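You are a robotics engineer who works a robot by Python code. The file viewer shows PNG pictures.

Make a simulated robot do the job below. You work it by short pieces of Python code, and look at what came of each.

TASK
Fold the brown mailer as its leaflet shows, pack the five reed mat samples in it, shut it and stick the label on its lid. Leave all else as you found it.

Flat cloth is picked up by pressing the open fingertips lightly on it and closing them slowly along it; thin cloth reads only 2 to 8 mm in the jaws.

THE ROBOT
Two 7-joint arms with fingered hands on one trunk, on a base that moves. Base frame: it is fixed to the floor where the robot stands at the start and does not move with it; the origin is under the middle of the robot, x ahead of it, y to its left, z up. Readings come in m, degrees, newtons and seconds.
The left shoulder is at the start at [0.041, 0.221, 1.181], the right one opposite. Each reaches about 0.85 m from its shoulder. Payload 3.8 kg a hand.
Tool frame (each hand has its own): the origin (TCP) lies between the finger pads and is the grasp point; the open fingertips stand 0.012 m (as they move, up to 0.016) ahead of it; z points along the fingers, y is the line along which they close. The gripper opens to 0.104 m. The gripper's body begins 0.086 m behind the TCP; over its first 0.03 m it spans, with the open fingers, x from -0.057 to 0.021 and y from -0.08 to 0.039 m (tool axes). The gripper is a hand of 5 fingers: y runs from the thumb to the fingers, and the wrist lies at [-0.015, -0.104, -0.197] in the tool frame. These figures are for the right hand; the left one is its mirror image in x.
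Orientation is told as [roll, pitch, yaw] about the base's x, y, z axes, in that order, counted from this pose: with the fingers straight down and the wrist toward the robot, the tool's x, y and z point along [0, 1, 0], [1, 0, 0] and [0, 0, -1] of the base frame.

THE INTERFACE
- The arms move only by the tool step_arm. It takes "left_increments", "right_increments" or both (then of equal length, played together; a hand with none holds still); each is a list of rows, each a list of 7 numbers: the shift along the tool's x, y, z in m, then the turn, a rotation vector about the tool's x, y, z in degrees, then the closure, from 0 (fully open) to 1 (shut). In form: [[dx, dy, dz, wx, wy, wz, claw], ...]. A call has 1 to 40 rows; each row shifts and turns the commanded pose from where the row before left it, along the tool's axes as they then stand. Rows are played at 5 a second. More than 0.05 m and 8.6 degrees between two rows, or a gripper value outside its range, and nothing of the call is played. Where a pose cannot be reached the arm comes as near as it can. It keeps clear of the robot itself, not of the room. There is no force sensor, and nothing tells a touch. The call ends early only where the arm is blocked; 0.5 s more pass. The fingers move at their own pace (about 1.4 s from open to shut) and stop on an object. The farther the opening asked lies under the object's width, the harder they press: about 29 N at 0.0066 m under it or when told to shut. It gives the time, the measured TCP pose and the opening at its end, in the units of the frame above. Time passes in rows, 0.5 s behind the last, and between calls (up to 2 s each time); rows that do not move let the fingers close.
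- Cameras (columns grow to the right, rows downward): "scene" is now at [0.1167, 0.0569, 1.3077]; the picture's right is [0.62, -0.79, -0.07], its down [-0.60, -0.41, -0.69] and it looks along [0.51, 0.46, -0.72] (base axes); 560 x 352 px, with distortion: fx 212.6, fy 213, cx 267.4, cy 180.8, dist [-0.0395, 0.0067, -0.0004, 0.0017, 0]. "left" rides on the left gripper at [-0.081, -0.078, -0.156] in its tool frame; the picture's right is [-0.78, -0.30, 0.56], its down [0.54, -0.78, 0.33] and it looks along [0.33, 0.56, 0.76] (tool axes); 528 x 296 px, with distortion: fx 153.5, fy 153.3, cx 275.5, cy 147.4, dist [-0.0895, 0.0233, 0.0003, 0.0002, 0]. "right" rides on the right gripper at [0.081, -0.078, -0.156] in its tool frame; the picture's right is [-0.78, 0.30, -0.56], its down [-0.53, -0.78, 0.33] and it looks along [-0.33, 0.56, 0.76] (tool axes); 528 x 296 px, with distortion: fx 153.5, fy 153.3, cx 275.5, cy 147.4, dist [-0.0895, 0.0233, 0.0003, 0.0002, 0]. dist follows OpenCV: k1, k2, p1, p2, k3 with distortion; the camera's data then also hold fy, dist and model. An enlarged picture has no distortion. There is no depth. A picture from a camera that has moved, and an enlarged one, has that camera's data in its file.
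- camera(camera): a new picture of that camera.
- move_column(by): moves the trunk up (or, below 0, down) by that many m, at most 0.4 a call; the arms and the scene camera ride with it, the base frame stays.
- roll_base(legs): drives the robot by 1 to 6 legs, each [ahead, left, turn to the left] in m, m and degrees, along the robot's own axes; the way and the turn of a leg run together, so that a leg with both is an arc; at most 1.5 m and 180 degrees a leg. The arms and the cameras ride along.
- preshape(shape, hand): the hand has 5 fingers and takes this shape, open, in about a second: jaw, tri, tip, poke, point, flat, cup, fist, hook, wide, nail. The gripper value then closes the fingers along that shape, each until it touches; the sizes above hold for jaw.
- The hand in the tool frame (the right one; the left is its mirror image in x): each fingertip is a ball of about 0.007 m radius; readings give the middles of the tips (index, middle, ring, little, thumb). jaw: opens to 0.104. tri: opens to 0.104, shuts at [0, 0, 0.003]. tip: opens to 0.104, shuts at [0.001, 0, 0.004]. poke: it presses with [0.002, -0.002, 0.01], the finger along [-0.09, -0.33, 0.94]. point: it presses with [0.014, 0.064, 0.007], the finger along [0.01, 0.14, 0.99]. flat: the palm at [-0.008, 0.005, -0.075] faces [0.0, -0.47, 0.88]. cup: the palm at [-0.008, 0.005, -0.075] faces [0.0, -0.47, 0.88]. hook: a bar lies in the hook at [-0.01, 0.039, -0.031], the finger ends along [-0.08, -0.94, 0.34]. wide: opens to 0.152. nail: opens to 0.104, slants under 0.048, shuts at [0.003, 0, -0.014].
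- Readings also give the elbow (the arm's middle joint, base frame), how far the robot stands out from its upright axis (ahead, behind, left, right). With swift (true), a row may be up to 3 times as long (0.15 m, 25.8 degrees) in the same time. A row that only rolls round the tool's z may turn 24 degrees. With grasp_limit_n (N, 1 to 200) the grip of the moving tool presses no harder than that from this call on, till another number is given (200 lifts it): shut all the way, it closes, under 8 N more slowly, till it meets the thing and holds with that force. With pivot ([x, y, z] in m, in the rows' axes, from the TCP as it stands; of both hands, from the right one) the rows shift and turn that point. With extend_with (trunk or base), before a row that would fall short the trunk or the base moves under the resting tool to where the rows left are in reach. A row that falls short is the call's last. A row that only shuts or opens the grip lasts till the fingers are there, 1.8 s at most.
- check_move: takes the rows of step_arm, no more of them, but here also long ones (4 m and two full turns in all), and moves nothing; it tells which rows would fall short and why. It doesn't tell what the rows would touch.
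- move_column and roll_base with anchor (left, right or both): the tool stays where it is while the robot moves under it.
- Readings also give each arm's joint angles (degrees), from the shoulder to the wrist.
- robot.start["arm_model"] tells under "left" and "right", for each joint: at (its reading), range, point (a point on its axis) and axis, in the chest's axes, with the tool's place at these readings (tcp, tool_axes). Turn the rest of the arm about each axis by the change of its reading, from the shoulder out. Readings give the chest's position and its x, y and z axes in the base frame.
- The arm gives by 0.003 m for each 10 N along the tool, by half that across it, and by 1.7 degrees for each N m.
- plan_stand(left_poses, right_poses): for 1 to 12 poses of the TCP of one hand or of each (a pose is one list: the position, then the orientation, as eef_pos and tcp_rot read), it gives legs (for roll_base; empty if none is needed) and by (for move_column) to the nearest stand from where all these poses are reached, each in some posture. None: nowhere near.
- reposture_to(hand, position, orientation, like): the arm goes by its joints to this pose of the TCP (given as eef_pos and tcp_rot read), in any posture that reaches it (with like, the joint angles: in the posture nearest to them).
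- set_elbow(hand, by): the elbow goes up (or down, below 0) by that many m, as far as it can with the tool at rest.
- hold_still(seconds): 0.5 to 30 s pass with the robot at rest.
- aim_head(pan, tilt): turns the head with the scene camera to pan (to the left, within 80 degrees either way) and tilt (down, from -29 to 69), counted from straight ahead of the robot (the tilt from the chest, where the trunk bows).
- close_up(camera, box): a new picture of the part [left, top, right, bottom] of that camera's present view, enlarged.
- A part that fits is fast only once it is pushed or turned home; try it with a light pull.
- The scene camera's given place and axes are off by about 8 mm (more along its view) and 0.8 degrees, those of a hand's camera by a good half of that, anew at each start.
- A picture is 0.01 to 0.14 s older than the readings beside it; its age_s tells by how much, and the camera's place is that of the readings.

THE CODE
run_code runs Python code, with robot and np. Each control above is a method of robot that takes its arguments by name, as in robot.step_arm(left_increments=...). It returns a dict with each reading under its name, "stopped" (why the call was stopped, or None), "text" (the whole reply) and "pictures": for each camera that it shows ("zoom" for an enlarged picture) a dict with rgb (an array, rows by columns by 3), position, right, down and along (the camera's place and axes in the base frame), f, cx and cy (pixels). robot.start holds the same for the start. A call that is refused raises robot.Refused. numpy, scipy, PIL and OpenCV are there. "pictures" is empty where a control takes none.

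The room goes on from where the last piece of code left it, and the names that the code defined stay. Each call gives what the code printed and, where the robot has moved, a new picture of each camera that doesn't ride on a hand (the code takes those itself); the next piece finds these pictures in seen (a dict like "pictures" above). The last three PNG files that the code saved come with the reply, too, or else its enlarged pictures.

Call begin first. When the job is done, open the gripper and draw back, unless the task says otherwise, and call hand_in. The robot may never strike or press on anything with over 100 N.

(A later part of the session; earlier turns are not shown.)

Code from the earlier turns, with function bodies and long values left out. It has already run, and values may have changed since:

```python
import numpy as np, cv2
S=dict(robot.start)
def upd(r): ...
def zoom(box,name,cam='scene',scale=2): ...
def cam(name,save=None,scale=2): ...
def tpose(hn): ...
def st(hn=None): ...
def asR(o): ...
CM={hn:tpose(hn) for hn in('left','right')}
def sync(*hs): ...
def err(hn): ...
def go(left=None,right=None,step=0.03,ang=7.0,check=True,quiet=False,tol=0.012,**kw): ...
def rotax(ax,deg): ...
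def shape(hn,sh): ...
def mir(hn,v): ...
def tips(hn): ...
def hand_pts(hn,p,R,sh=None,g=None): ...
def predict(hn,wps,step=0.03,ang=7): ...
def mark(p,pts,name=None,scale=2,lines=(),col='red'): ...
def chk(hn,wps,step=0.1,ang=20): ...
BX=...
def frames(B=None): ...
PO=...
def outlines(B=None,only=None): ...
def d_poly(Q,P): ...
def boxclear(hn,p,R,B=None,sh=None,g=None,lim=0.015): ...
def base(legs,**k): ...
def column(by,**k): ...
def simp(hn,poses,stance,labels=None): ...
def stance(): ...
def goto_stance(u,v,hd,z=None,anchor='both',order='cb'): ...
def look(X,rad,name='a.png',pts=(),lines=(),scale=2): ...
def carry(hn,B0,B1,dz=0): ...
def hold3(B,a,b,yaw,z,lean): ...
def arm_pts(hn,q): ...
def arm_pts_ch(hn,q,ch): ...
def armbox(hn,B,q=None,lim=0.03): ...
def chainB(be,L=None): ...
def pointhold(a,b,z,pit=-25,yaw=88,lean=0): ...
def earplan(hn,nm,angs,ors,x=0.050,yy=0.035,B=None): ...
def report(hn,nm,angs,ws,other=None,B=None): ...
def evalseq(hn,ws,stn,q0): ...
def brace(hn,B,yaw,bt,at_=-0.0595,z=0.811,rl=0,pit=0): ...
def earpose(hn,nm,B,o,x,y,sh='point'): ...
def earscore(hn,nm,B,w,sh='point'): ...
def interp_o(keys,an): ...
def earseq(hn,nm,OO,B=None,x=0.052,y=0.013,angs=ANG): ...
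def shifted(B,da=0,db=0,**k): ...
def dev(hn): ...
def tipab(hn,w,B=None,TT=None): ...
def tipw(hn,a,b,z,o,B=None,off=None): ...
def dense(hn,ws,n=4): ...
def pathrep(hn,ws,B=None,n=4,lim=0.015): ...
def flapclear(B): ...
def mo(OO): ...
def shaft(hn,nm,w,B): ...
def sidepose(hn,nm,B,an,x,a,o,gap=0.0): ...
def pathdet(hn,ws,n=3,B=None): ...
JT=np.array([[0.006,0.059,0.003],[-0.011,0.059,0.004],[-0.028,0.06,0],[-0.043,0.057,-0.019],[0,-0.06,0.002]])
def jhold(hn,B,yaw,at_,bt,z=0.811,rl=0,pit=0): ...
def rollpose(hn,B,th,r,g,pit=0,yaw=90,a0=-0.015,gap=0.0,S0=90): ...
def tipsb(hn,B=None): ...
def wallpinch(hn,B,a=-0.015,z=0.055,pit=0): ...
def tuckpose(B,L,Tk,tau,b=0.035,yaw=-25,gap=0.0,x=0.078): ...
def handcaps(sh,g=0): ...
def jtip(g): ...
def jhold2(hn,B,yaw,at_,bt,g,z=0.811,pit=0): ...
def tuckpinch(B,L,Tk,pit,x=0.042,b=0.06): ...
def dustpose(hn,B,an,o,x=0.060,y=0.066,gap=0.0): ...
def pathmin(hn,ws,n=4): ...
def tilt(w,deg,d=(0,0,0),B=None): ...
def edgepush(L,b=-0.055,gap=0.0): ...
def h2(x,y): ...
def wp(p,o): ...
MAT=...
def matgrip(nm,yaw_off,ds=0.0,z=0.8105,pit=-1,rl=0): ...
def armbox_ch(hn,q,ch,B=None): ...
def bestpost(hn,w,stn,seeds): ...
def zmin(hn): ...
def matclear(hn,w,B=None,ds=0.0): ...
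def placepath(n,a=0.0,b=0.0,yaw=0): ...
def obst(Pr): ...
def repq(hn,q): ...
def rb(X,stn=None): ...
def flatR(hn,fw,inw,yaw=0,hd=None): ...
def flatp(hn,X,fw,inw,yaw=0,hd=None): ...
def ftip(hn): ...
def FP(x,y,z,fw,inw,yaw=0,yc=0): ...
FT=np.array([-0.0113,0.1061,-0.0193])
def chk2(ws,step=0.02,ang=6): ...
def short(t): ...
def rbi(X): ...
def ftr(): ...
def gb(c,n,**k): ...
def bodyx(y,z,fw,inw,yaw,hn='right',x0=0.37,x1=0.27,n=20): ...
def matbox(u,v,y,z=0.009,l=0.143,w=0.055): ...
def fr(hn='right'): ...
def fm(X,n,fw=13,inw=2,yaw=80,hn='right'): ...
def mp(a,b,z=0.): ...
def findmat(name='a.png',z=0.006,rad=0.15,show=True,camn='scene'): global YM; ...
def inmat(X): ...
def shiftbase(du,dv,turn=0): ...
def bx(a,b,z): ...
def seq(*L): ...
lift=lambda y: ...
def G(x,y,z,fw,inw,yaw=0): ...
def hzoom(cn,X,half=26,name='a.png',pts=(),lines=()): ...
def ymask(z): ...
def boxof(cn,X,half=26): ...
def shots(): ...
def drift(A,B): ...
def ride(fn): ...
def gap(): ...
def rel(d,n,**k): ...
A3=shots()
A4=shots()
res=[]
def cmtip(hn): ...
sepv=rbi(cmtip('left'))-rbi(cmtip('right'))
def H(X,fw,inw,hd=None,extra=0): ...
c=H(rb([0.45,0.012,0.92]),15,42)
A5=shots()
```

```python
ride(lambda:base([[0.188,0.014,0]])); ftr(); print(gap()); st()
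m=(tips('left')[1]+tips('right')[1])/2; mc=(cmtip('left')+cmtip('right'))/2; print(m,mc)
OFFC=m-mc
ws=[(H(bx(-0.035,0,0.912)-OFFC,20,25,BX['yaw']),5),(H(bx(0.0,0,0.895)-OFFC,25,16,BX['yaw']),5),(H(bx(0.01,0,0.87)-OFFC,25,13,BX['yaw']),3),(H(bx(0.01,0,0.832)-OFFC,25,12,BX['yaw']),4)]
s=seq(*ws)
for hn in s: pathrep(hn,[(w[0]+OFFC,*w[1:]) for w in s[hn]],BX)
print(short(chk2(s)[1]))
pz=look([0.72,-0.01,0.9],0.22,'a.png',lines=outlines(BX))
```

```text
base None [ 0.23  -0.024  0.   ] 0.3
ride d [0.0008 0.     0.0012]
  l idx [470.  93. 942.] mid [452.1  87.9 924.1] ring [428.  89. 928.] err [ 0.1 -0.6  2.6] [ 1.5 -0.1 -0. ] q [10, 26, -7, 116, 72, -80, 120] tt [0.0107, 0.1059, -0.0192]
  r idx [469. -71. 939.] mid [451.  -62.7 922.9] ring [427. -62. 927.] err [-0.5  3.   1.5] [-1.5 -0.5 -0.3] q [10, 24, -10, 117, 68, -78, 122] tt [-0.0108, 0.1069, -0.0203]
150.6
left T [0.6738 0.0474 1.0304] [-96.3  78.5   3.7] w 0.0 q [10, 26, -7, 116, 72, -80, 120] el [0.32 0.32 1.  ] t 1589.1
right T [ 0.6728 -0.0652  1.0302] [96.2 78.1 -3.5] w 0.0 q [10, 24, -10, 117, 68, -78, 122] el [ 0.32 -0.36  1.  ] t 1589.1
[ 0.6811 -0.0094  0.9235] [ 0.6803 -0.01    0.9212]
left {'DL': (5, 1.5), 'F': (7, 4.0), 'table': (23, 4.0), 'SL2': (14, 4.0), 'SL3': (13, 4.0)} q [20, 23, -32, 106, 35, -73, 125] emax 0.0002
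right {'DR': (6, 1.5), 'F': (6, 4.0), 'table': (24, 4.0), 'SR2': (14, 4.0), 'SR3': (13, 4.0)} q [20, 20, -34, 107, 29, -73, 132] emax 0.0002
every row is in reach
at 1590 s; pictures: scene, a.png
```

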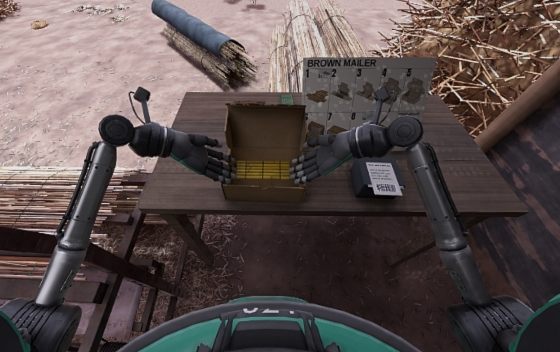

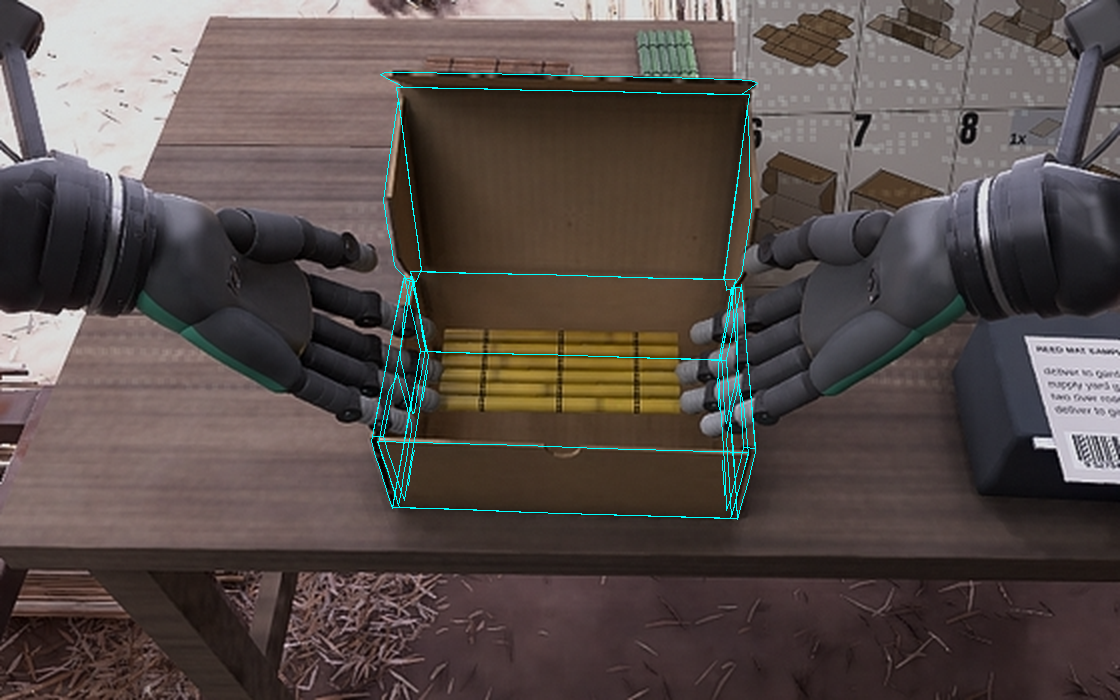

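```python
ws=[(H(bx(-0.033,0,0.912)-OFFC,20,24,BX['yaw']),5),(H(bx(-0.018,0,0.90)-OFFC,25,16,BX['yaw']),3),(H(bx(0.005,0,0.885)-OFFC,25,13,BX['yaw']),3),(H(bx(0.011,0,0.865)-OFFC,25,13,BX['yaw']),2),(H(bx(0.012,0,0.832)-OFFC,24,12,BX['yaw']),4)]
s=seq(*ws)
for hn in s: pathrep(hn,[(w[0]+OFFC,*w[1:]) for w in s[hn]],BX)
go(left=s['left'],right=s['right'],quiet=True); ftr(); print(gap())
pz=look([0.73,-0.01,0.87],0.2,'a.png',lines=outlines(BX,['base','F','L']))
pl=cam('left','b.png')
```

```text
left {'DL': (9, 0.75), 'F': (10, 5.0), 'table': (24, 5.0), 'SL3': (13, 5.0), 'Tk': (12, 5.0), 'SL2': (14, 5.0)} q [21, 22, -32, 105, 36, -73, 124] emax 0.0001
right {'DR': (8, 0.5), 'F': (9, 5.0), 'table': (25, 5.0), 'Tk': (13, 5.0), 'SR2': (14, 5.0), 'SR3': (13, 5.0)} q [21, 20, -34, 106, 30, -74, 131] emax 0.0001
  l idx [533.  81. 852.] mid [518.2  85.8 833.1] ring [494.  85. 833.] err [4.  0.1 1.8] [ 1.6 -0.3  0.4] q [21, 22, -32, 105, 34, -75, 125] tt [0.0105, 0.1063, -0.0192]
  r idx [525. -66. 853.] mid [509.1 -63.1 833. ] ring [485. -60. 832.] err [2.1 2.3 1. ] [-1.3 -0.3 -0.6] q [21, 19, -35, 106, 28, -75, 132] tt [-0.0111, 0.1057, -0.019]
149.3
at 1594 s; pictures: scene, a.png, b.png
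```

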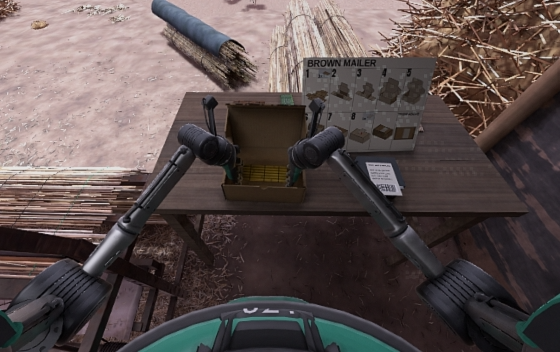

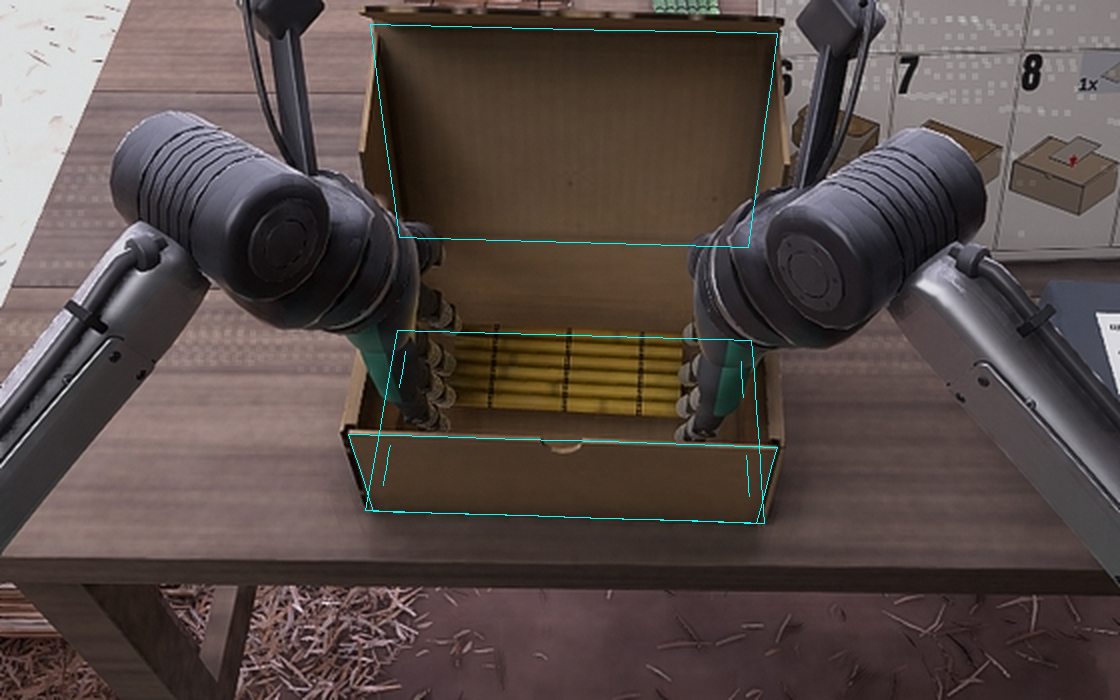

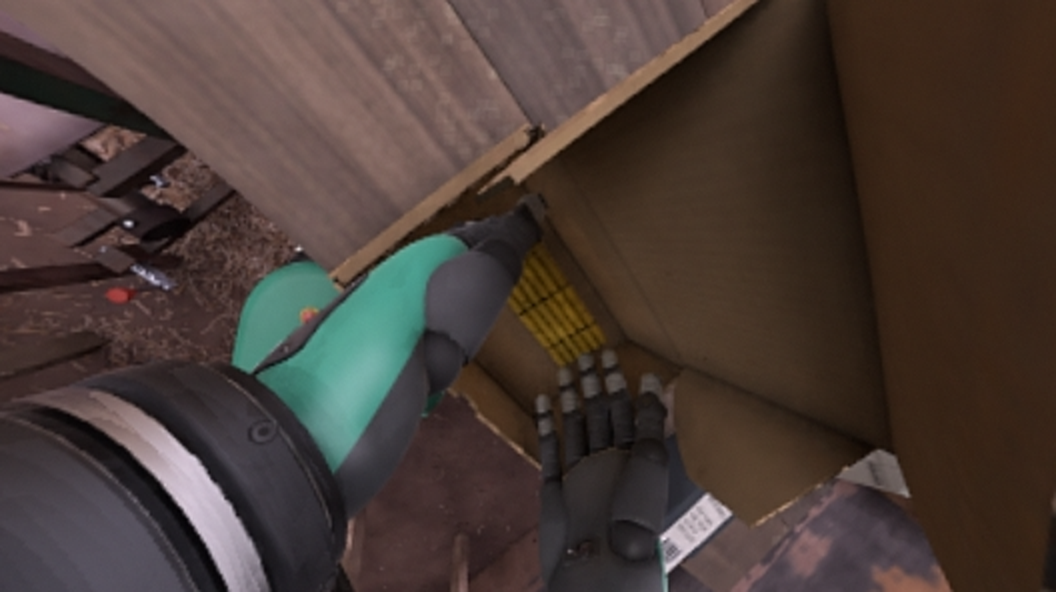

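```python
ws=[(H(bx(0.013,0,0.825)-OFFC,24,11,BX['yaw']),2),(H(bx(0.013,0,0.825)-OFFC,24,9,BX['yaw'],extra=0.016),4),(H(bx(0.013,0,0.825)-OFFC,24,9,BX['yaw'],extra=0.016),2),
    (H(bx(0.011,0,0.865)-OFFC,25,10,BX['yaw'],extra=0.008),4),(H(bx(0.003,0,0.89)-OFFC,25,11,BX['yaw'],extra=0.004),2),(H(bx(-0.03,0,0.92)-OFFC,25,14,BX['yaw']),3),(H(bx(-0.10,0,0.95)-OFFC,25,16,BX['yaw'],extra=0.02),4)]
s=seq(*ws)
for hn in s: pathrep(hn,[(w[0]+OFFC,*w[1:]) for w in s[hn]],BX)
go(left=s['left'],right=s['right'],quiet=True); ftr()
pz=look([0.73,-0.01,0.87],0.2,'a.png',lines=outlines(BX,['base','F','L']))
```

```text
left {'F': (7, 0.75), 'Tk': (9, 1.0), 'SL2': (7, 2.0), 'SL3': (7, 2.0), 'table': (16, 2.0), 'base': (12, 2.0), 'FL': (11, 2.0), 'SL': (14, 2.0), 'DL': (9, 3.75)} q [10, 30, -21, 139, 42, -90, 137] emax 0.0002
right {'F': (7, 0.75), 'Tk': (10, 1.0), 'SR2': (8, 2.0), 'SR3': (7, 2.0), 'table': (17, 1.0), 'base': (13, 1.0), 'FR': (12, 2.0), 'DR': (9, 3.75), 'SR': (14, 2.0)} q [12, 26, -28, 140, 33, -92, 144] emax 0.0003
  l idx [419.  92. 970.] mid [404.4  89.5 950.3] ring [380.  93. 948.] err [ 1.8 -3.4  1.1] [ 0.5 -0.   0.1] q [12, 30, -23, 139, 41, -90, 138] tt [0.0104, 0.103, -0.015]
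  r idx [413. -70. 968.] mid [397.8 -66.5 947.6] ring [373. -63. 947.] err [ 2.3  5.  -1.3] [-0.7 -0.1 -0.2] q [13, 25, -30, 139, 31, -93, 144] tt [-0.0107, 0.1065, -0.0194]
at 1599 s; pictures: scene, a.png
```

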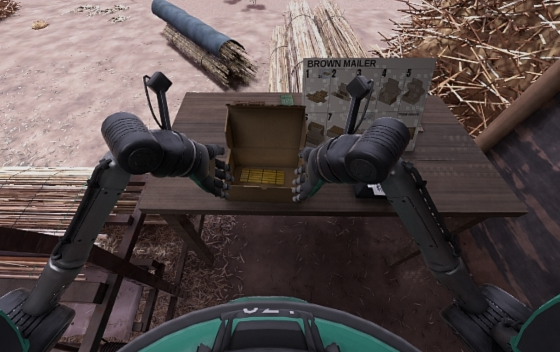

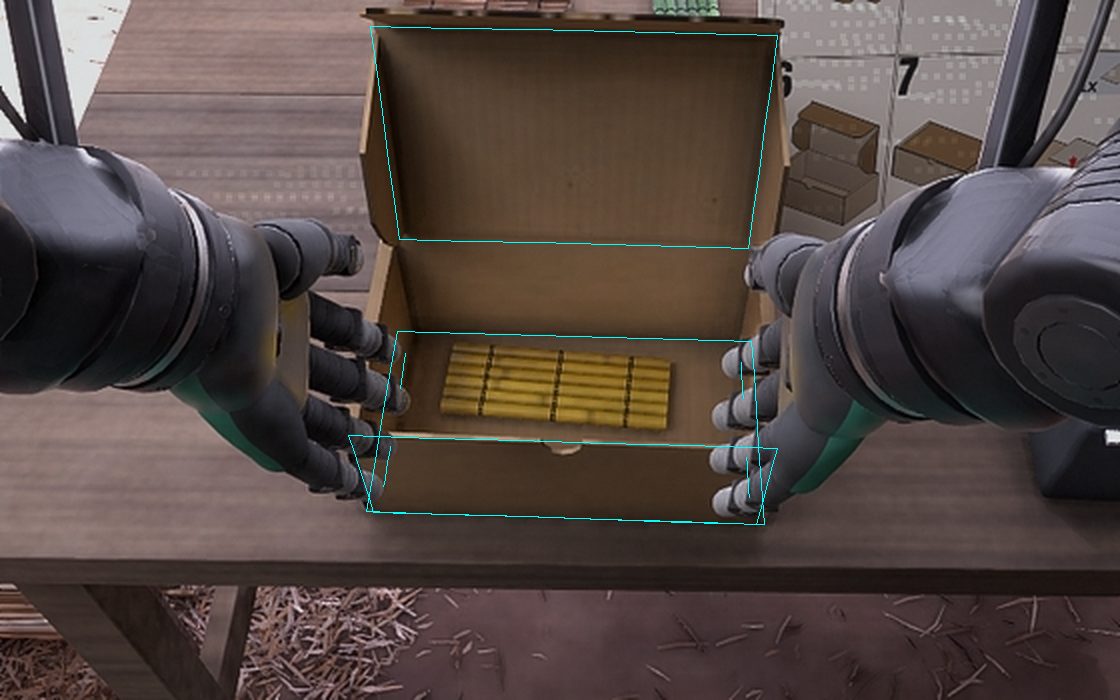

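```python
sync()
print(MAT); print(JT)
```

```text
{'yellow': (0.688, -0.218, -10), 'pink': (1.05, -0.615, -6.8), 'green': (1.141, -0.103, 3.0), 'brown': (1.137, 0.066, 88), 'red': (1.127, -0.247, 94.5)}
[[ 0.006  0.059  0.003]
 [-0.011  0.059  0.004]
 [-0.028  0.06   0.   ]
 [-0.043  0.057 -0.019]
 [ 0.    -0.06   0.002]]
at 1599 s; pictures: none, as the robot has not moved
```

```python
goto_stance(0.15,-0.19,0,None,anchor=None)
wl=[(rb([0.44,0.25,1.19]),[0,-25,-10],0,None)]; wr=[(rb([0.45,-0.27,1.06]),[0,-15,35],0,None)]
for hn,w in(('left',wl),('right',wr)): predict(hn,w); pathrep(hn,w,BX); print(chk(hn,w))
```

```text
base None [ 0.151 -0.189  0.   ] 0.3
left err [0. 0. 0.] [0. 0. 0.] {}
right err [0. 0. 0.] [0. 0. 0.] {}
left T [ 0.5362 -0.1525  1.0358] [-48.6  57.1  51.9] w 0.0 q [12, 30, -23, 138, 41, -90, 138] el [0.24 0.17 1.01] t 1601.0
right T [ 0.5314 -0.1869  1.0343] [ 48.4  56.8 -55.5] w 0.0 q [13, 25, -30, 139, 31, -93, 144] el [ 0.25 -0.52  0.99] t 1601.0
left q [  9.  70.  14. 142.  55. -69.  38.] emax 0.0020 elbow [0.21 0.31 1.17] {'roller': 0.127, 'post': 0.152, 'frame': 0.334, 'leaflet': 0.312, 'disp': 0.229, 'wall': 0.896, 'table': 0.167, 'trestle': 0.498, 'legs': 0.316}
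left {} q [6, 73, 16, 142, 56, -66, 40] emax 0.0016
every row is in reach
right q [-12.  73.  16. 124.  83. -48.  -8.] emax 0.0000 elbow [ 0.19 -0.69  1.17] {'roller': 0.696, 'post': 0.702, 'frame': 0.741, 'leaflet': 0.256, 'disp': 0.08, 'wall': 0.226, 'table': 0.159, 'trestle': 0.135, 'legs': 0.349}
right {} q [-14, 74, 17, 124, 84, -47, -8] emax 0.0003
every row is in reach
at 1601 s; pictures: scene
```

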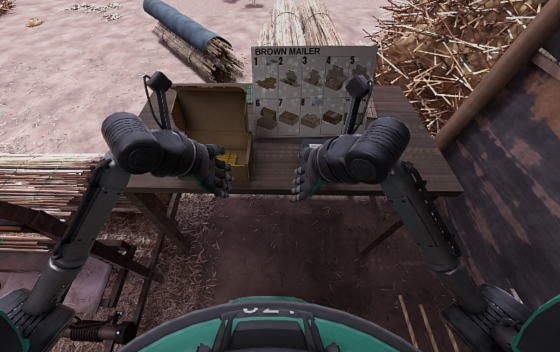

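```python
wl=[(rb([0.46,0.25,1.19]),[0,-25,-10],0,None)]
go(left=wl,right=wr); shape('left','jaw'); shape('right','jaw')
stn=(0.446,-0.303,5,1.19)
g0=matgrip('pink',90,ds=-0.018)
path=[(np.array([0.86,-0.66,0.97]),asR([0,-12,65])),(g0[0]+[-0.03,-0.01,0.06],g0[1]),(g0[0]+[0,0,0.025],g0[1]),g0]
simp('right',path,stn)
for w in path: print({k:round(float(v),3) for k,v in obst(hand_pts('right',*w,'jaw',0.25)).items() if v<0.1})
```

```text
left T [0.61   0.0596 1.1908] [  0.2 -25.  -10.2] w 0.0 q [17, 75, 4, 138, 55, -64, 40] el [0.22 0.32 1.19] t 1605.2
   err mm [ 0.3 -3.6  0.8] deg [ 0.2 -0.  -0.1]
right T [ 0.6008 -0.4574  1.0605] [  0.2 -15.2  34.8] w 0.0 q [-11, 71, 16, 124, 82, -50, -8] el [ 0.19 -0.69  1.17] t 1605.2
   err mm [-1.6 -0.6  0.5] deg [ 0.3 -0.1 -0.1]
   r 0 [-20, 61, 38, 107, 110, -81, -59] e0.000 wall 0.124
   r 1 [49, 50, -30, 64, 94, -88, -80] e0.000 leaflet 0.126
   r 2 [55, 42, -34, 49, 89, -86, -87] e0.000 leaflet 0.121
   r 3 [55, 40, -34, 45, 89, -84, -91] e0.000 leaflet 0.125
{'leaflet': 0.085}
{'leaflet': 0.056, 'table': 0.057}
{'leaflet': 0.024, 'table': 0.022}
{'leaflet': 0.009, 'table': -0.003}
at 1607 s; pictures: scene
```

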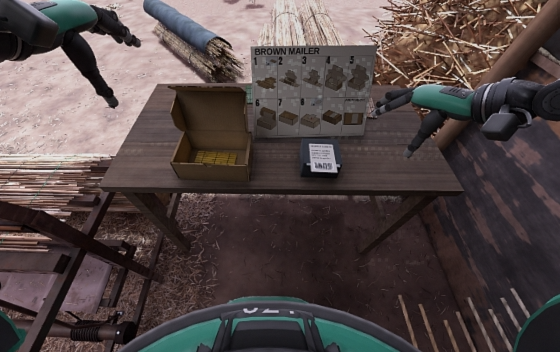

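```python
wl=[(rb([0.46,0.25,1.29]),[0,-25,-10],0,None)]; wr=[(rb([0.42,-0.39,1.07]),[0,-14,55],0.25,None)]
go(left=wl,right=wr,grasp_limit_n=200)
def ridecheck(stn,dz=0):
    u,v,hd,_=stance()
    for t in(0.33,0.66,1.0):
        uu,vv,hh_=u+(stn[0]-u)*t,v+(stn[1]-v)*t,hd+(stn[2]-hd)*t; Rz=rotax([0,0,1],hh_-hd); out={}
        for hn in('left','right'):
            A=np.vstack([hand_pts(hn,*tpose(hn)),arm_pts(hn,S[hn+'_joint angles'])]).copy()
            A[:,:3]=(A[:,:3]-[u,v,0])@Rz.T+[uu,vv,dz*t]
            o=obst(A); F=frames(BX)
            o['box']=min((d_poly((A[:,:3]-F[k][:3,3])@F[k][:3,:3],PO[k])-A[:,3]).min() for k in PO)
            out[hn[0]]={k:round(float(x),3) for k,x in o.items() if x<0.08}
        print(t,out)
ridecheck(stn,-0.07)
```

```text
left T [0.6083 0.0603 1.29  ] [  0.2 -24.9 -10.1] w 0.0983 q [55, 68, -14, 130, 66, -81, 36] el [0.28 0.3  1.21] t 1608.7
   err mm [-1.4 -3.   0. ] deg [ 0.2  0.1 -0. ]
right T [ 0.5708 -0.5778  1.0716] [ -0.1 -13.9  54.8] w 0.0786 q [-11, 66, 29, 102, 110, -76, -53] el [ 0.18 -0.68  1.15] t 1608.7
   err mm [-2.3 -1.   1.6] deg [-0.1 -0.  -0.2]
0.33 {'l': {}, 'r': {}}
0.66 {'l': {}, 'r': {}}
1.0 {'l': {}, 'r': {'leaflet': 0.075}}
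at 1609 s; pictures: scene
```

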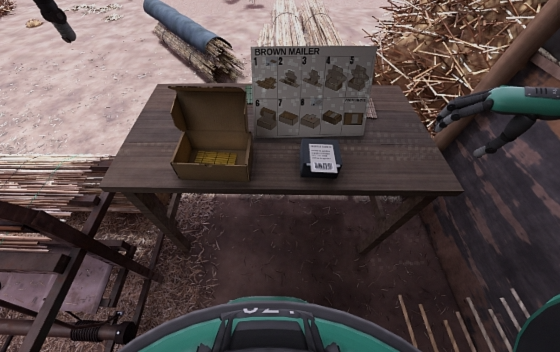

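```python
goto_stance(0.44,-0.30,5,1.20,anchor=None,order='bc')
upd(robot.aim_head(pan=-25,tilt=35))
u,v,a=MAT['pink']
pz=look([u,v,0.81],0.14,'a.png',lines=[matbox(u,v,a,z=0.809)])
pr=cam('right'); mark(pr,[],'b.png',lines=[matbox(u,v,a,z=0.809)])
```

```text
base None [ 0.442 -0.301  0.   ] 4.9
col None [ 0.438 -0.299  1.199] [-0.272, 0.185]
left err [0. 0. 0.] [0. 0. 0.] {}
right err [0. 0. 0.] [0. 0. 0.] {'leaflet': 0.079}
left T [ 0.8755 -0.0159  1.2327] [  0.3 -25.1  -5.4] w 0.0983 q [55, 67, -9, 132, 66, -84, 36] el [0.55 0.2  1.14] t 1613.5
right T [ 0.8904 -0.6539  1.0137] [ -0.1 -14.2  59.6] w 0.0786 q [3, 52, 31, 104, 98, -90, -50] el [ 0.54 -0.75  1.03] t 1613.5
at 1615 s; pictures: scene, a.png, b.png
```

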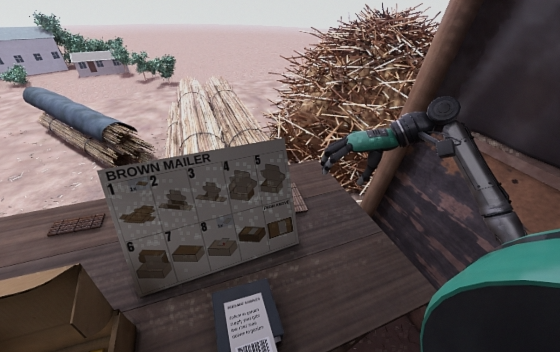

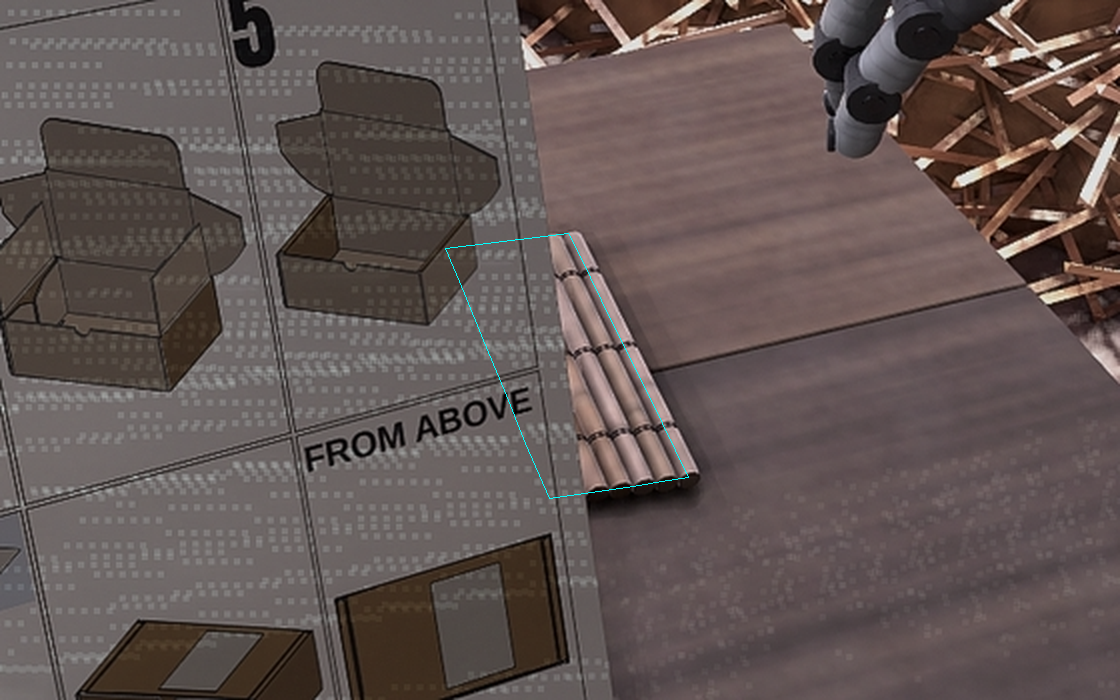

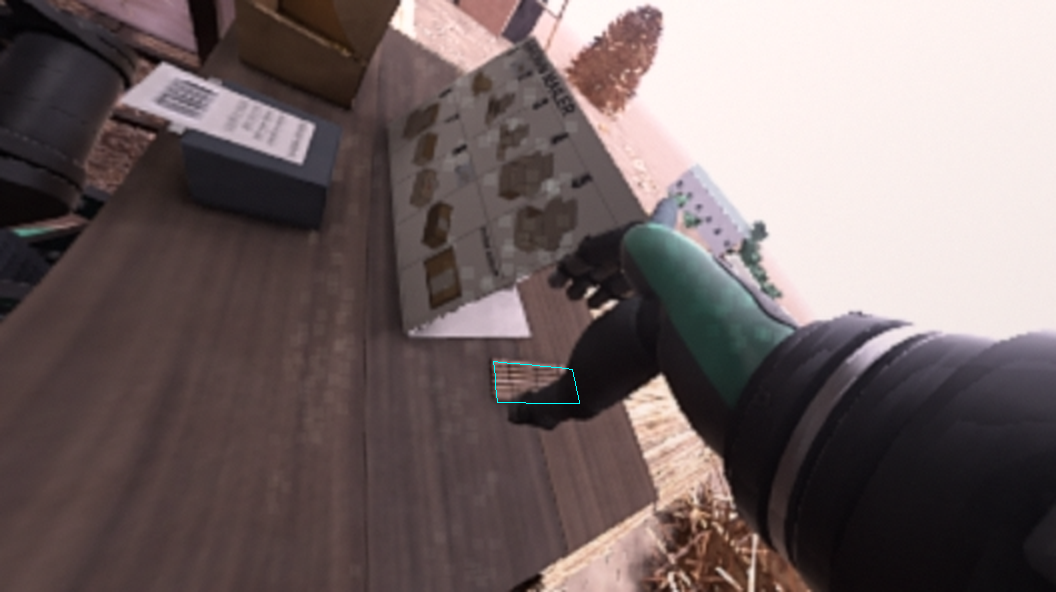

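```python
g0=matgrip('pink',90,ds=-0.012)
ws=[(g0[0]+[-0.03,-0.02,0.10],g0[1],0.25,None),(g0[0]+[0,-0.002,0.028],g0[1],0.25,6)]
pathrep('right',ws,BX)
go(right=ws)
u,v,a=MAT['pink']
pr=hzoom('right',g0[0],half=45,name='b.png',pts=tips('right'),lines=[matbox(u,v,a,z=0.809)])
pz=look([u,v,0.82],0.12,'a.png',pts=tips('right'),lines=[matbox(u,v,a,z=0.809)])
print((tips('right')*1000).round(1))
```

```text
right {'leaflet': (28, 2.0), 'table': (25, 2.0)} q [57, 36, -26, 40, 80, -89, -92] emax 0.0002
right T [ 1.0383 -0.6142  0.836 ] [ 0.1 -0.9 83. ] w 0.0786 q [56, 35, -22, 41, 77, -90, -92] el [ 0.72 -0.66  1.06] t 1617.5
   err mm [ 0.3  1.3 -2.5] deg [-0.1  0.1 -0.2]
[[1037.5 -567.5  832.3]
 [1055.  -569.7  832.8]
 [1072.  -570.7  836.7]
 [1086.9 -571.7  850.8]
 [1032.4 -661.2  831.8]]
at 1617 s; pictures: scene, b.png, a.png
```

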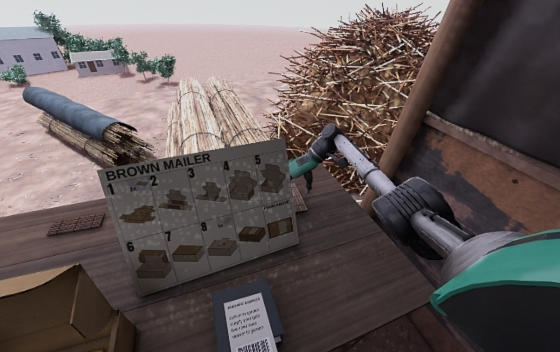

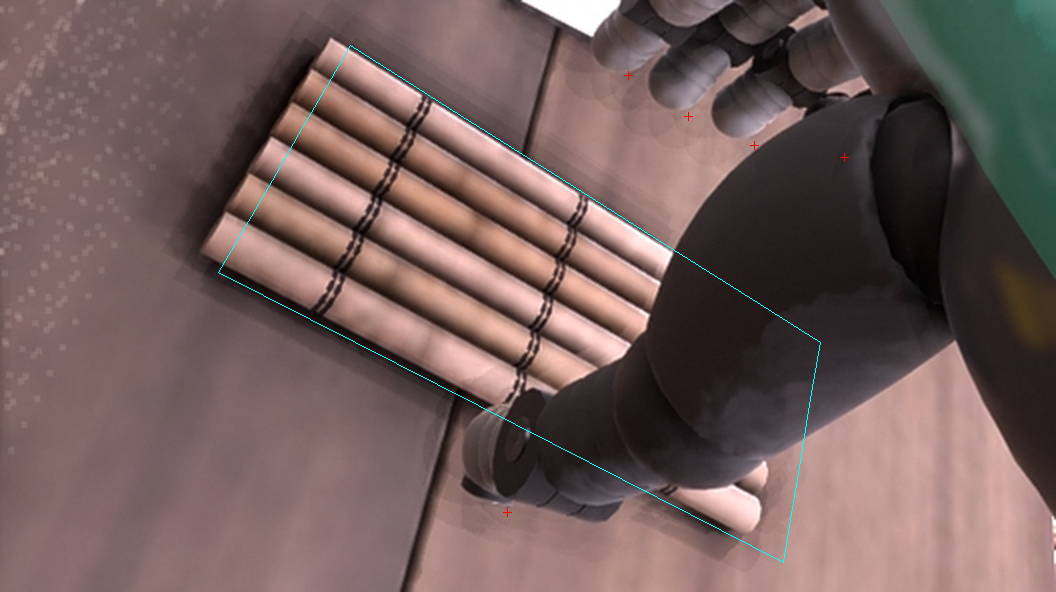

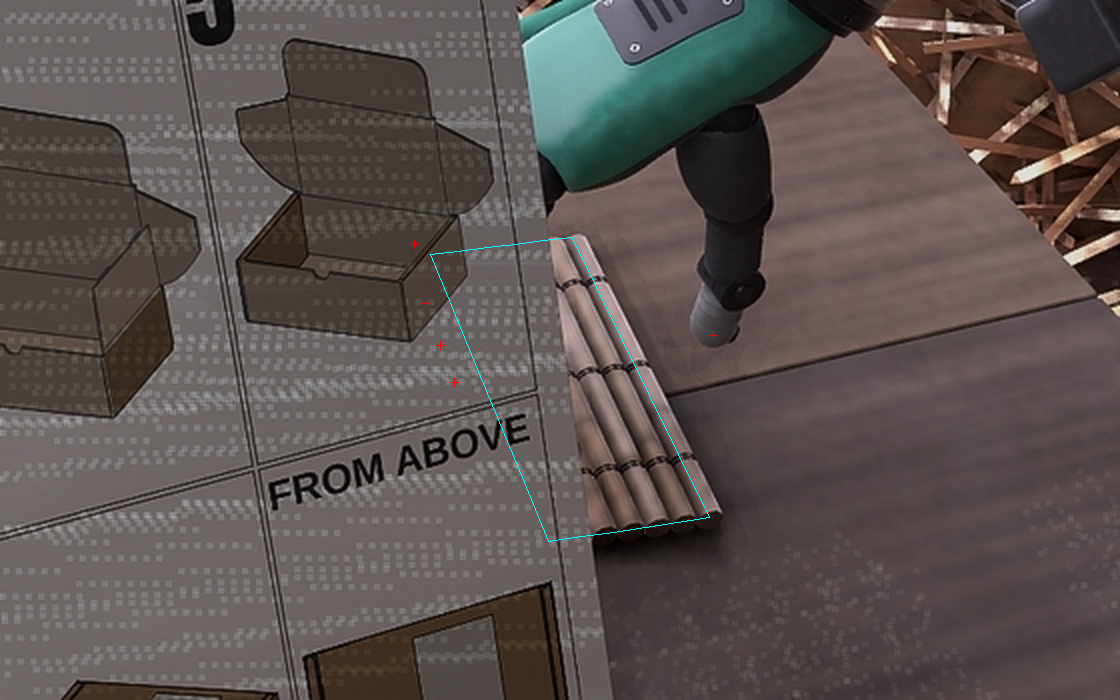

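```python
def tr(hn):
    e,a=err(hn); print(' ',hn[0],'tcp',(tpose(hn)[0]*1000).round(1),'err',(e*1000).round(1),a.round(1),'w',S[hn+'_grip_width'],'tipz',(tips(hn)[:,2]*1000).round(1),'tz',[t[2] for t in S[hn+'_fingertips']])
MAT['pink']=(1.05,-0.617,-6.8)
for z in(0.820,0.815,0.812,0.8095):
    w=matgrip('pink',90,ds=-0.012,z=z,pit=-0.5); go(right=[(*w,0.30,2)],quiet=True); tr('right')
```

```text
r tcp [1037.4 -616.4  818.5] err [-0.7 -0.8 -1.5] [-0.1  0.3 -0.1] w 0.0735 tipz [814.5 814.4 819.1 831.6 815.8] tz [0.0043, 0.0043, -0.0004, -0.013, 0.0024]
  r tcp [1038.7 -615.2  812.9] err [ 0.6  0.3 -2.1] [-0.1  0.3 -0.1] w 0.0738 tipz [808.9 808.8 813.5 826.  810.2] tz [0.0043, 0.0043, -0.0004, -0.013, 0.0024]
  r tcp [1038.  -614.8  811.9] err [-0.1  0.7 -0.1] [-0.1  0.3 -0.1] w 0.0738 tipz [807.9 807.8 812.5 825.  809.2] tz [0.0043, 0.0043, -0.0004, -0.013, 0.0024]
  r tcp [1038.2 -615.1  811.4] err [0.1 0.4 1.9] [-0.  0. -0.] w 0.07 tipz [807.5 808.2 812.2 824.8 809.2] tz [0.0043, 0.0036, -0.0004, -0.013, 0.0018]
at 1620 s; pictures: scene
```

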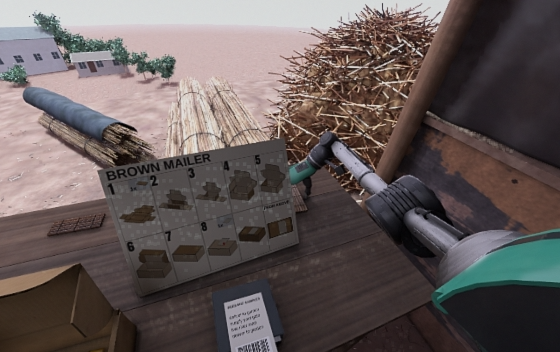

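```python
w=matgrip('pink',90,ds=-0.012,z=0.8105,pit=-0.5)
go(right=[(*w,0.30,1),(*w,1,1)],quiet=True,grasp_limit_n=6); tr('right')
go(right=[(*w,1,3)],quiet=True); tr('right')
go(right=[(w[0]+[0,-0.003,0.015],w[1],1,3)],quiet=True); tr('right')
BH=boxof('right',tpose('right')[0],half=45)
def hshot(hn='right'): return zoom(BH,None,cam=hn)
def hdrift(a,b,box=(0.15,0.05,0.55,0.6)):
    ga=cv2.cvtColor(a['rgb'],cv2.COLOR_RGB2GRAY).astype(np.float32); g2=cv2.cvtColor(b['rgb'],cv2.COLOR_RGB2GRAY).astype(np.float32)
    h,w_=ga.shape; m=np.zeros((h,w_),np.uint8); m[int(box[1]*h):int(box[3]*h),int(box[0]*w_):int(box[2]*w_)]=1
    _,Wm=cv2.findTransformECC(ga,g2,np.eye(2,3,dtype=np.float32),cv2.MOTION_TRANSLATION,(3,80,1e-6),m,3); print('  shift mm',(Wm[:,2]*200/a['f']).round(2))
h0=hshot(); upd(robot.hold_still(seconds=5)); h1=hshot(); tr('right'); hdrift(h0,h1,(0.28,0.2,0.55,0.55))
mark(h0,[],'a.png'); mark(h1,[],'b.png')
```

```text
r tcp [1038.3 -616.   812.5] err [ 0.2 -0.4  2. ] [-0.1  0.  -0. ] w 0.0593 tipz [808.3 808.7 812.8 824.4 808.7] tz [0.0044, 0.0041, -0.0001, -0.0117, 0.0035]
  r tcp [1038.1 -615.5  812.7] err [-0.   0.   2.2] [-0.  0. -0.] w 0.0483 tipz [809.5 808.7 811.7 824.4 809.9] tz [0.0035, 0.0042, 0.0012, -0.0115, 0.0025]
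  r tcp [1037.  -617.4  823.2] err [-1.   1.2 -2.3] [-0.1  0.1  0. ] w 0.0471 tipz [820.  819.2 824.4 834.8 819.8] tz [0.0034, 0.0042, -0.0011, -0.0115, 0.0031]
  r tcp [1036.8 -617.4  822.8] err [-1.3  1.2 -2.7] [ 0.   0.2 -0.1] w 0.0471 tipz [819.7 818.8 821.7 834.4 818.7] tz [0.0034, 0.0042, 0.0012, -0.0115, 0.0038]
  shift mm [0.83 0.17]
at 1628 s; pictures: scene, a.png, b.png
```

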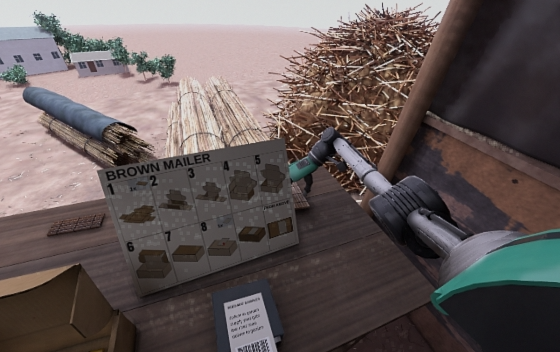

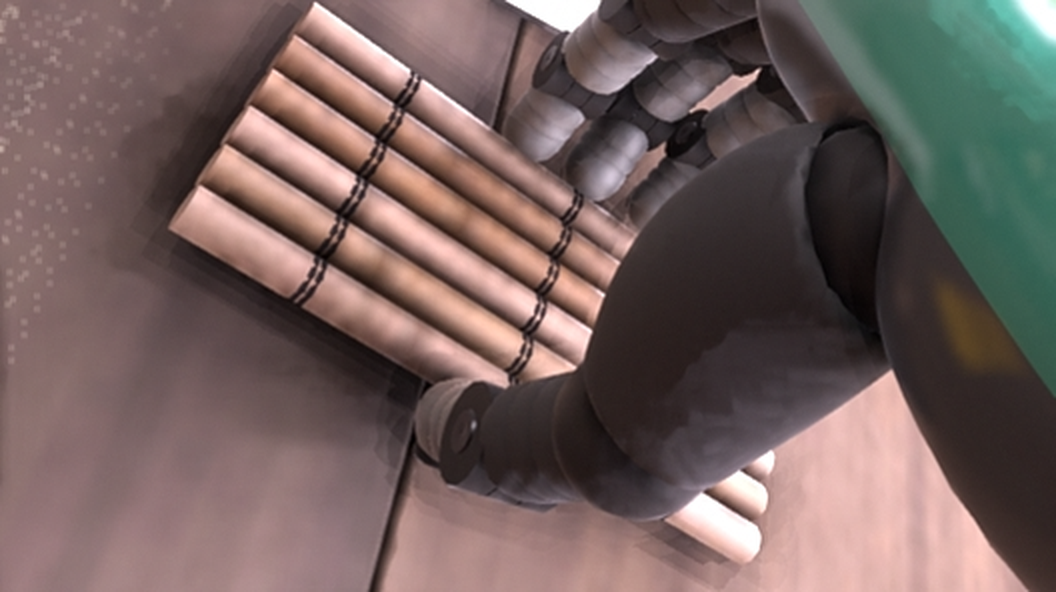

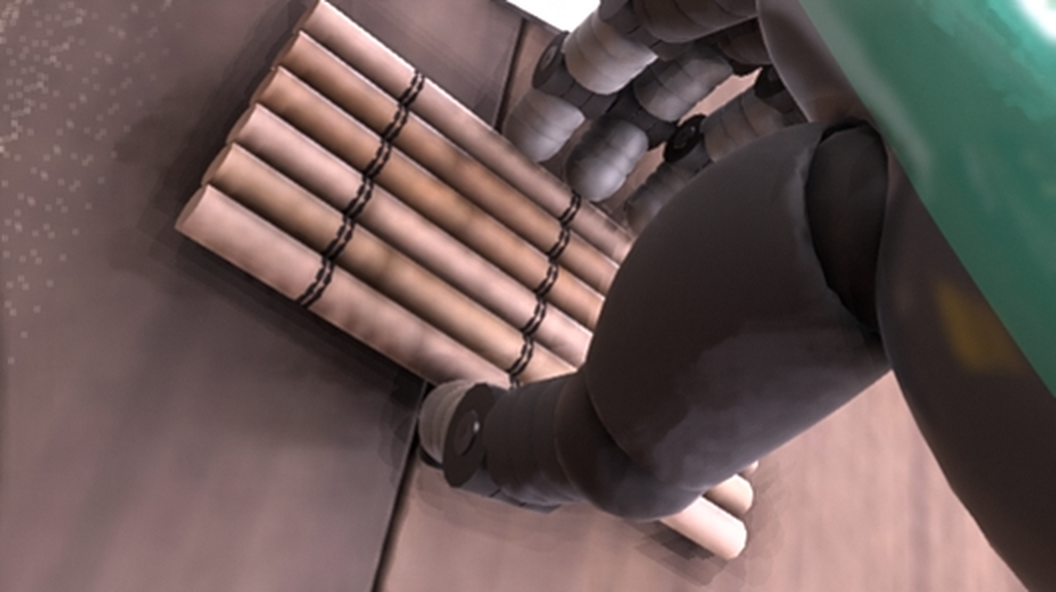

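```python
print(S['right_fingertips'])
ws=[(np.array([0.93,-0.645,0.835]),[0,-1,75],1,5),(np.array([0.80,-0.62,0.833]),[0,-1,32],1,7),(np.array([0.79,-0.60,0.8155]),[0,-0.5,30],1,3)]
pathrep('right',ws,BX); print(chk('right',ws))
go(right=ws,quiet=True); tr('right')
go(right=[(np.array([0.79,-0.60,0.813]),[0,-0.5,30],1,1),(np.array([0.79,-0.60,0.813]),[0,-0.5,30],0.25,1),(np.array([0.79,-0.60,0.813]),[0,-0.5,30],0.25,3),(np.array([0.79,-0.60,0.87]),[0,-0.5,30],0.25,4)],quiet=True); tr('right')
upd(robot.aim_head(pan=-40,tilt=50))
pz=look([0.79,-0.60,0.81],0.14,'a.png',lines=[matbox(0.796,-0.61,120,z=0.809)])
```

```text
[[0.0054, 0.0282, 0.0034], [-0.0108, 0.0281, 0.0042], [-0.0271, 0.0266, 0.0012], [-0.0419, 0.024, -0.0115], [-0.0001, -0.0363, 0.0038]]
right {'table': (2, 3.0)} q [-40, 40, 27, 130, 58, -55, -19] emax 0.0003
every row is in reach
  r tcp [ 789.6 -601.   818. ] err [-0.4 -1.   2.5] [-0.  -0.6 -0. ] w 0.044 tipz [815.2 816.  818.6 830.1 814.5] tz [0.0032, 0.0025, 0.0, -0.0115, 0.0029]
  r tcp [ 789.5 -600.1  868.5] err [-0.5 -0.1 -1.5] [-0.2 -0.  -0.1] w 0.0772 tipz [864.7 865.  868.2 882.4 864.9] tz [0.0041, 0.0039, 0.0007, -0.0134, 0.0033]
at 1636 s; pictures: scene, a.png
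```

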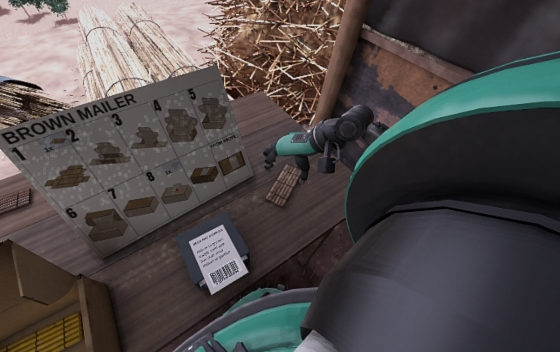

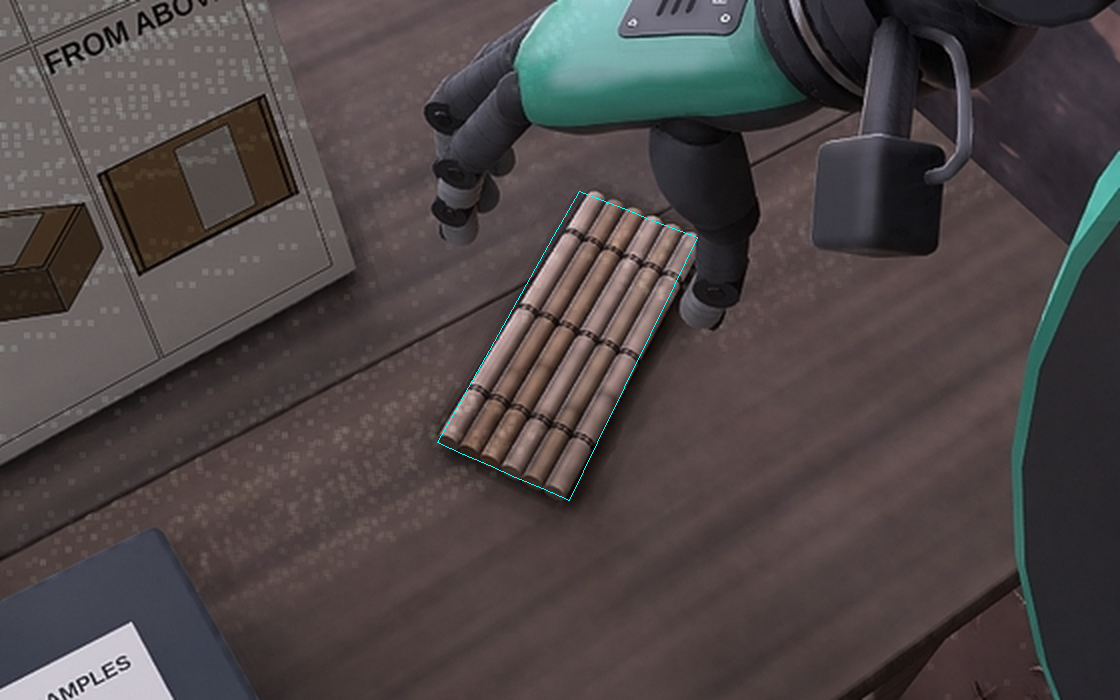

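```python
MAT['pink']=(0.796,-0.611,120)
go(right=[(np.array([0.85,-0.63,0.96]),[0,-10,30],0.25,5)],quiet=True)
stn=(0.25,-0.19,5,1.24); ridecheck(stn,0.04)
goto_stance(*stn,anchor=None,order='cb')
upd(robot.aim_head(pan=0,tilt=48))
pz=look([0.735,-0.01,0.85],0.15,'a.png',lines=outlines(BX,['base','F'])+[matbox(*bx(0.012,0.003,0)[:2],87,z=0.813)])
u,v,a=MAT['pink']; pz=look([u,v,0.81],0.14,'b.png',lines=[matbox(u,v,a,z=0.807)])
```

```text
0.33 {'l': {}, 'r': {}}
0.66 {'l': {}, 'r': {}}
1.0 {'l': {'roller': 0.072}, 'r': {}}
col None [ 0.429 -0.3    1.239] [-0.312, 0.144]
base None [ 0.251 -0.187  0.   ] 4.9
left err [0. 0. 0.] [0. 0. 0.] {'roller': 0.076}
right err [0. 0. 0.] [0. 0. 0.] {}
left T [0.6857 0.0937 1.2727] [  0.2 -25.   -5.5] w 0.0983 q [54, 64, -10, 130, 64, -85, 34] el [0.35 0.31 1.17] t 1641.0
right T [ 0.6594 -0.5219  0.998 ] [  0.1 -10.   29.8] w 0.0772 q [-23, 42, 39, 129, 72, -73, -20] el [ 0.24 -0.62  1.05] t 1641.0
at 1642 s; pictures: scene, a.png, b.png
```

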